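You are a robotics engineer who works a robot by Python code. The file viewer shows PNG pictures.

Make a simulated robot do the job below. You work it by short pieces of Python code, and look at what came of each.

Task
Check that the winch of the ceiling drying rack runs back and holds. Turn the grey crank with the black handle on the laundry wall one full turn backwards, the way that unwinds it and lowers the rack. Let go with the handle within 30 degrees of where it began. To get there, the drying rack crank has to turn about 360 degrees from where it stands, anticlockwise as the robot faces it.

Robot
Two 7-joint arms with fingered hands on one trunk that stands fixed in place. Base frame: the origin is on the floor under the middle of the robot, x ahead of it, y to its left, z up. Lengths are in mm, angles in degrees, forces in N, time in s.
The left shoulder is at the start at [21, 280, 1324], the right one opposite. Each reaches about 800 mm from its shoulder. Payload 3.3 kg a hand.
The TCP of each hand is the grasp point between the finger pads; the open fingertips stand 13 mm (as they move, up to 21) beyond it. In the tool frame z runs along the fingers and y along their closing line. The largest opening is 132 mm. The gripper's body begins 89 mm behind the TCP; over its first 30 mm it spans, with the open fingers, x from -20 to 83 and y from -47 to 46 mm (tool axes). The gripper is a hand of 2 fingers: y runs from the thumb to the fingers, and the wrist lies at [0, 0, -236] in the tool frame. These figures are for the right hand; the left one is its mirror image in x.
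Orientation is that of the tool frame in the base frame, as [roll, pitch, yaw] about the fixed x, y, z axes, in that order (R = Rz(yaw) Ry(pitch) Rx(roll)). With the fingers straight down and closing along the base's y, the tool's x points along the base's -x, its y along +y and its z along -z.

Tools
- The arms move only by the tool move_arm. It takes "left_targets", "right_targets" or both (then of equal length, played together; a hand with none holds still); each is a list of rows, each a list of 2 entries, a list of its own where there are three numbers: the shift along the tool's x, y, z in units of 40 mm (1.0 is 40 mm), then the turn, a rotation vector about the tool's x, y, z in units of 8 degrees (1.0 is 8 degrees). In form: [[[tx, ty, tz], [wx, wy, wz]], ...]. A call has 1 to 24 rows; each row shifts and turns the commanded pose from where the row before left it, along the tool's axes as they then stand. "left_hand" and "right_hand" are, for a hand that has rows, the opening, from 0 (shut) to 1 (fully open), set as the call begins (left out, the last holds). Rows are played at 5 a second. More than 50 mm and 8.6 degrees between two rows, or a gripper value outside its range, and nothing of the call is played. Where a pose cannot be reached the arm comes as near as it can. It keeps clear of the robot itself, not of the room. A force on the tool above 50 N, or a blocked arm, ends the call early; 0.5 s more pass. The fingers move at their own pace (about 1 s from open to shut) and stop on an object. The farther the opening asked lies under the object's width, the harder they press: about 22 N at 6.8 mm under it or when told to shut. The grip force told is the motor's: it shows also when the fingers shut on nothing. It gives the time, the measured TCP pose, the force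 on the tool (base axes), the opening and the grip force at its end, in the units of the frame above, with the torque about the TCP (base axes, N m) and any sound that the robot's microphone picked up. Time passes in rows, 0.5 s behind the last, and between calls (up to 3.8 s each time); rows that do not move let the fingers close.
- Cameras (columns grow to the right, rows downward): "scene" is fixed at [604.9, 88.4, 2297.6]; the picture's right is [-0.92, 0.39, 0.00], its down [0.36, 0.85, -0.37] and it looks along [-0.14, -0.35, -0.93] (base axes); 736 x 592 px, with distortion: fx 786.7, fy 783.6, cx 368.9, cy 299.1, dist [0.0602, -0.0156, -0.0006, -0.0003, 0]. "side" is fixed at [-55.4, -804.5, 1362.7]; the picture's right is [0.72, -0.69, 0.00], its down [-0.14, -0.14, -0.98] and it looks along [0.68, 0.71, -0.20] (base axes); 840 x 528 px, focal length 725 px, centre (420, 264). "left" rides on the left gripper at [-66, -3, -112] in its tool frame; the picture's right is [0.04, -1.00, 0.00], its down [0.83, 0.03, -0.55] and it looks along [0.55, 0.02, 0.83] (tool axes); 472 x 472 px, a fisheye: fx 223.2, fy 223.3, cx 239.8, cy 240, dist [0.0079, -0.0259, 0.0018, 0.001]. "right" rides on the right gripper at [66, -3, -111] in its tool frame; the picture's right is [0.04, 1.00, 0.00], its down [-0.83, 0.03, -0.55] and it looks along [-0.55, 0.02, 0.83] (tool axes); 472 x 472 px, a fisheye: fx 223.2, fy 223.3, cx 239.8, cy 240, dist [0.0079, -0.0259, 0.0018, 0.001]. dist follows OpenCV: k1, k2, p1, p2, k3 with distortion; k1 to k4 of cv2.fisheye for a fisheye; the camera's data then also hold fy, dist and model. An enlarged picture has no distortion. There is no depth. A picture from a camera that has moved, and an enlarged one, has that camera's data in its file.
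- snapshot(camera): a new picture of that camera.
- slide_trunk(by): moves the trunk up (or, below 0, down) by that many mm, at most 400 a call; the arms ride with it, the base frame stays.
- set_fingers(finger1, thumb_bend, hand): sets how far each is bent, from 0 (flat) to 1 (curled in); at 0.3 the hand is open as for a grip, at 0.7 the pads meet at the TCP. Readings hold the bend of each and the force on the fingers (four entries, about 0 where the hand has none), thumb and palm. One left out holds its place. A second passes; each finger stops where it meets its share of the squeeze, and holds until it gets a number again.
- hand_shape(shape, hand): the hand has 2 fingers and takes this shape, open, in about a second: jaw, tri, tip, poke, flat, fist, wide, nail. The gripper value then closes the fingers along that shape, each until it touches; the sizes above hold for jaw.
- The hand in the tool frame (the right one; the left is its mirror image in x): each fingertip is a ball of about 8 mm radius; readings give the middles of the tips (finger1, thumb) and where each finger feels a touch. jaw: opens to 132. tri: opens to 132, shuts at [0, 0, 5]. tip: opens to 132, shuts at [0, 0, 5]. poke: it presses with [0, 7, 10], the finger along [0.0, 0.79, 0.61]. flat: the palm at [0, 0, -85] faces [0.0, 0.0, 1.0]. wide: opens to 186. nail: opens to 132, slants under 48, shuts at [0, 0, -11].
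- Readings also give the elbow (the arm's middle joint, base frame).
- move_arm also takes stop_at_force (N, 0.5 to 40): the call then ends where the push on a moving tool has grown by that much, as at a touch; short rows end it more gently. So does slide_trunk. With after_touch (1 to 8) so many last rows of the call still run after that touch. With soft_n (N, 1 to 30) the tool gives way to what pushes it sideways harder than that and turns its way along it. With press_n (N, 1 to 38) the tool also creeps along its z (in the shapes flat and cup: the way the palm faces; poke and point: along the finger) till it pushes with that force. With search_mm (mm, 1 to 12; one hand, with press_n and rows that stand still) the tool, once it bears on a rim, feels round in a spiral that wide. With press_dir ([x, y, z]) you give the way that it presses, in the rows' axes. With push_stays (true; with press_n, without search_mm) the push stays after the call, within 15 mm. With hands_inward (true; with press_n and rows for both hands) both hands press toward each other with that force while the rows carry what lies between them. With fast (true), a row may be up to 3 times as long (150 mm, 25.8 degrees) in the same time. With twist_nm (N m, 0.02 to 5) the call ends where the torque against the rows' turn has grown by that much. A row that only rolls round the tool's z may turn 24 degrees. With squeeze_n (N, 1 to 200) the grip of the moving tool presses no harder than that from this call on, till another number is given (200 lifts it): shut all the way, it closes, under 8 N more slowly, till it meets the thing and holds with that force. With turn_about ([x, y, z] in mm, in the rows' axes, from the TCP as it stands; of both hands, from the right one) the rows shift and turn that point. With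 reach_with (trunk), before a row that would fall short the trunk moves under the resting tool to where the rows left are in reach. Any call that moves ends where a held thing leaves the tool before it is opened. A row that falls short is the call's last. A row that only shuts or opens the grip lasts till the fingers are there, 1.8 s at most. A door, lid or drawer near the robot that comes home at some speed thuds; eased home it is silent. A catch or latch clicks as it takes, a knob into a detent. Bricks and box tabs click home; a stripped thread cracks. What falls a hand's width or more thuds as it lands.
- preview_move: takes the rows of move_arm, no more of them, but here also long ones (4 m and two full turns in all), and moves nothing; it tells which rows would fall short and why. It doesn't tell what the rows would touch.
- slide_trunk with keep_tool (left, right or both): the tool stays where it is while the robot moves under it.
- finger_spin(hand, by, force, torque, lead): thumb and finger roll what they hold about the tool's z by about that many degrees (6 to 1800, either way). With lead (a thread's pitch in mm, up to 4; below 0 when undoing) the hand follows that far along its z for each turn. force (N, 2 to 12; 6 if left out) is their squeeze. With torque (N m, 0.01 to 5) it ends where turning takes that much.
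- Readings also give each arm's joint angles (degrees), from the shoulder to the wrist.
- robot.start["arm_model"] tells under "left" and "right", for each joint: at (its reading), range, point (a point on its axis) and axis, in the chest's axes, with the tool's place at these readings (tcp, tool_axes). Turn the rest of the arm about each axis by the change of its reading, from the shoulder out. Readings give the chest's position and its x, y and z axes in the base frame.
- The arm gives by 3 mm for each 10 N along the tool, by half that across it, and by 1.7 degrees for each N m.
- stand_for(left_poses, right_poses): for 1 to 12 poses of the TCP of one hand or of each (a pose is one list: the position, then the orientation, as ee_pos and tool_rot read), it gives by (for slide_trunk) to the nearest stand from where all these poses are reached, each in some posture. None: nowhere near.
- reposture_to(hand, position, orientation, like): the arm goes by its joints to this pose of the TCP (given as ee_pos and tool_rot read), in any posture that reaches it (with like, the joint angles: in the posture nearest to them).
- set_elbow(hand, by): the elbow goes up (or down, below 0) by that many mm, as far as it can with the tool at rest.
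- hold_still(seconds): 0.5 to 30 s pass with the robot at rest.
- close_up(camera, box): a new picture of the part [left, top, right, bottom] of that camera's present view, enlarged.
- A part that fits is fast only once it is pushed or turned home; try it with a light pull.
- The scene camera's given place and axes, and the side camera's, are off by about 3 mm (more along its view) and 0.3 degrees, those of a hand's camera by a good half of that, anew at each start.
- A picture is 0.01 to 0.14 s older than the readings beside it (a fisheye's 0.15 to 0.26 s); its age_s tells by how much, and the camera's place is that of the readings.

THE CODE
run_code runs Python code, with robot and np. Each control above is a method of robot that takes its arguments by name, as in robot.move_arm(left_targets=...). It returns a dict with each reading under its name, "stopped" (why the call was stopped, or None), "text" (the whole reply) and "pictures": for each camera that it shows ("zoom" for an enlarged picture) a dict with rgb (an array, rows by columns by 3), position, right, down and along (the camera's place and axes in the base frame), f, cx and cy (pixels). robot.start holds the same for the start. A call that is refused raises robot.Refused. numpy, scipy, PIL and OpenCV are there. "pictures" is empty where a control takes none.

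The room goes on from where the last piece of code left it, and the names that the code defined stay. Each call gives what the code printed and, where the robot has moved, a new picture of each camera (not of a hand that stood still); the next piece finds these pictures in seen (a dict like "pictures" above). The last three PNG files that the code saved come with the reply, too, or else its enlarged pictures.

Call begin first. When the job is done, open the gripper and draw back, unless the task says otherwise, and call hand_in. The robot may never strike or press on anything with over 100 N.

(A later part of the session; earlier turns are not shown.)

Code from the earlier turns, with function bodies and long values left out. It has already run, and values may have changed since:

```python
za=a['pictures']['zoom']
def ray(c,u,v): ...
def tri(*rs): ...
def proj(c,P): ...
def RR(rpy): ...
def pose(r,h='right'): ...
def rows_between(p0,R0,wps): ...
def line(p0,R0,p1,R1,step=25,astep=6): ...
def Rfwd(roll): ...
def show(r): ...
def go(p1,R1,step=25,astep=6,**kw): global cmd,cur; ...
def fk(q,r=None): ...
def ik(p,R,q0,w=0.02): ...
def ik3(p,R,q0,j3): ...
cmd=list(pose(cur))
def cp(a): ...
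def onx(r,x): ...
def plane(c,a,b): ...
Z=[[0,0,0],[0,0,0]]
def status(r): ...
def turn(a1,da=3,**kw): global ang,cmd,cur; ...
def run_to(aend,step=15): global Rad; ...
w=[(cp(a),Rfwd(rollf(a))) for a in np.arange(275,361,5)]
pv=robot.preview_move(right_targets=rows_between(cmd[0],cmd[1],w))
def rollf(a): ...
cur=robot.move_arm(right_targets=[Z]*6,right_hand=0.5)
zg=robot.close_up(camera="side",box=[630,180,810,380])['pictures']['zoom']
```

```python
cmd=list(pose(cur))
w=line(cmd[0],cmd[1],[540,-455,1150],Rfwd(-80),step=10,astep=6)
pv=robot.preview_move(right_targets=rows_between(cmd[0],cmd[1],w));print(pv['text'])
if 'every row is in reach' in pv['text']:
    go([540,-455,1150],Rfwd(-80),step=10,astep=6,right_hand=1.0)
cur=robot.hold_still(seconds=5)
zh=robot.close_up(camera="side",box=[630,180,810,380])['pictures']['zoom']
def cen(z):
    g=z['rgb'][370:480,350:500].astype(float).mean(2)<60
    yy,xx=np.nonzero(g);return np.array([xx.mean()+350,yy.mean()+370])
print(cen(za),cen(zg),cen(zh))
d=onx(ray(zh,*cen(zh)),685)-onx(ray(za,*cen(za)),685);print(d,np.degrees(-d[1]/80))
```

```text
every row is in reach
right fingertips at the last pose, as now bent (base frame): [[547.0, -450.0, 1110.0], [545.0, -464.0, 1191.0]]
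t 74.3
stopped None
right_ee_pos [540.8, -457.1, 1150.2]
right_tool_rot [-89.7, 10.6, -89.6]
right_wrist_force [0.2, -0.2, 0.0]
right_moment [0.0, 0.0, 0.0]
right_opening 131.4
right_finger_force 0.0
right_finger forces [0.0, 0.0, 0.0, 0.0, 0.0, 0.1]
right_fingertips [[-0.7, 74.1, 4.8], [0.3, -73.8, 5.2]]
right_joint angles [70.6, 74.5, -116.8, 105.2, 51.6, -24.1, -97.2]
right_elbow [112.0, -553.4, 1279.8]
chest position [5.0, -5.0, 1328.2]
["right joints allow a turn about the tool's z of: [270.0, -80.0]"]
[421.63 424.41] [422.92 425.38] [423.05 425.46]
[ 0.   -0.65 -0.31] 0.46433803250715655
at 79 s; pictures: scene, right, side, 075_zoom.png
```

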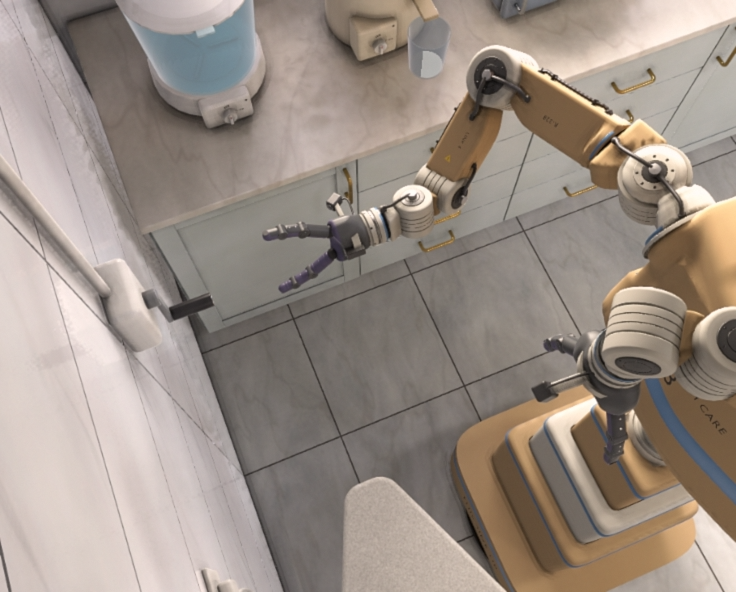

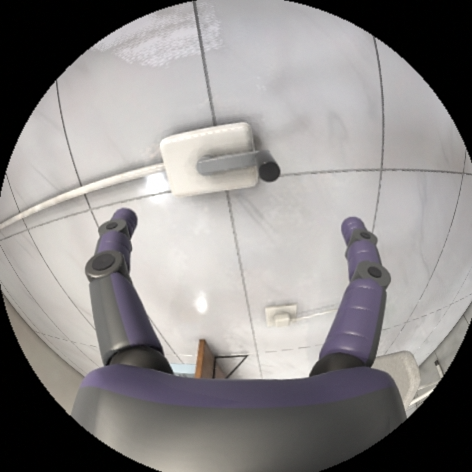

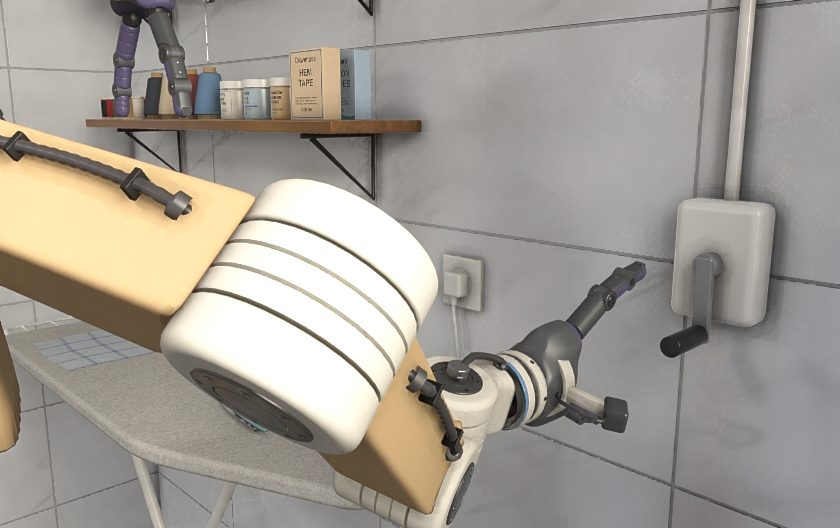

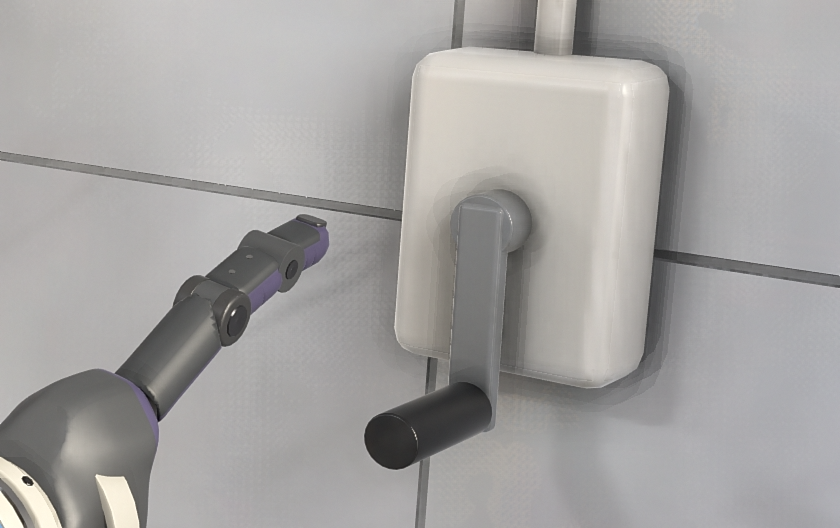

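Request:
hand_in()

```text
Handed in.
```

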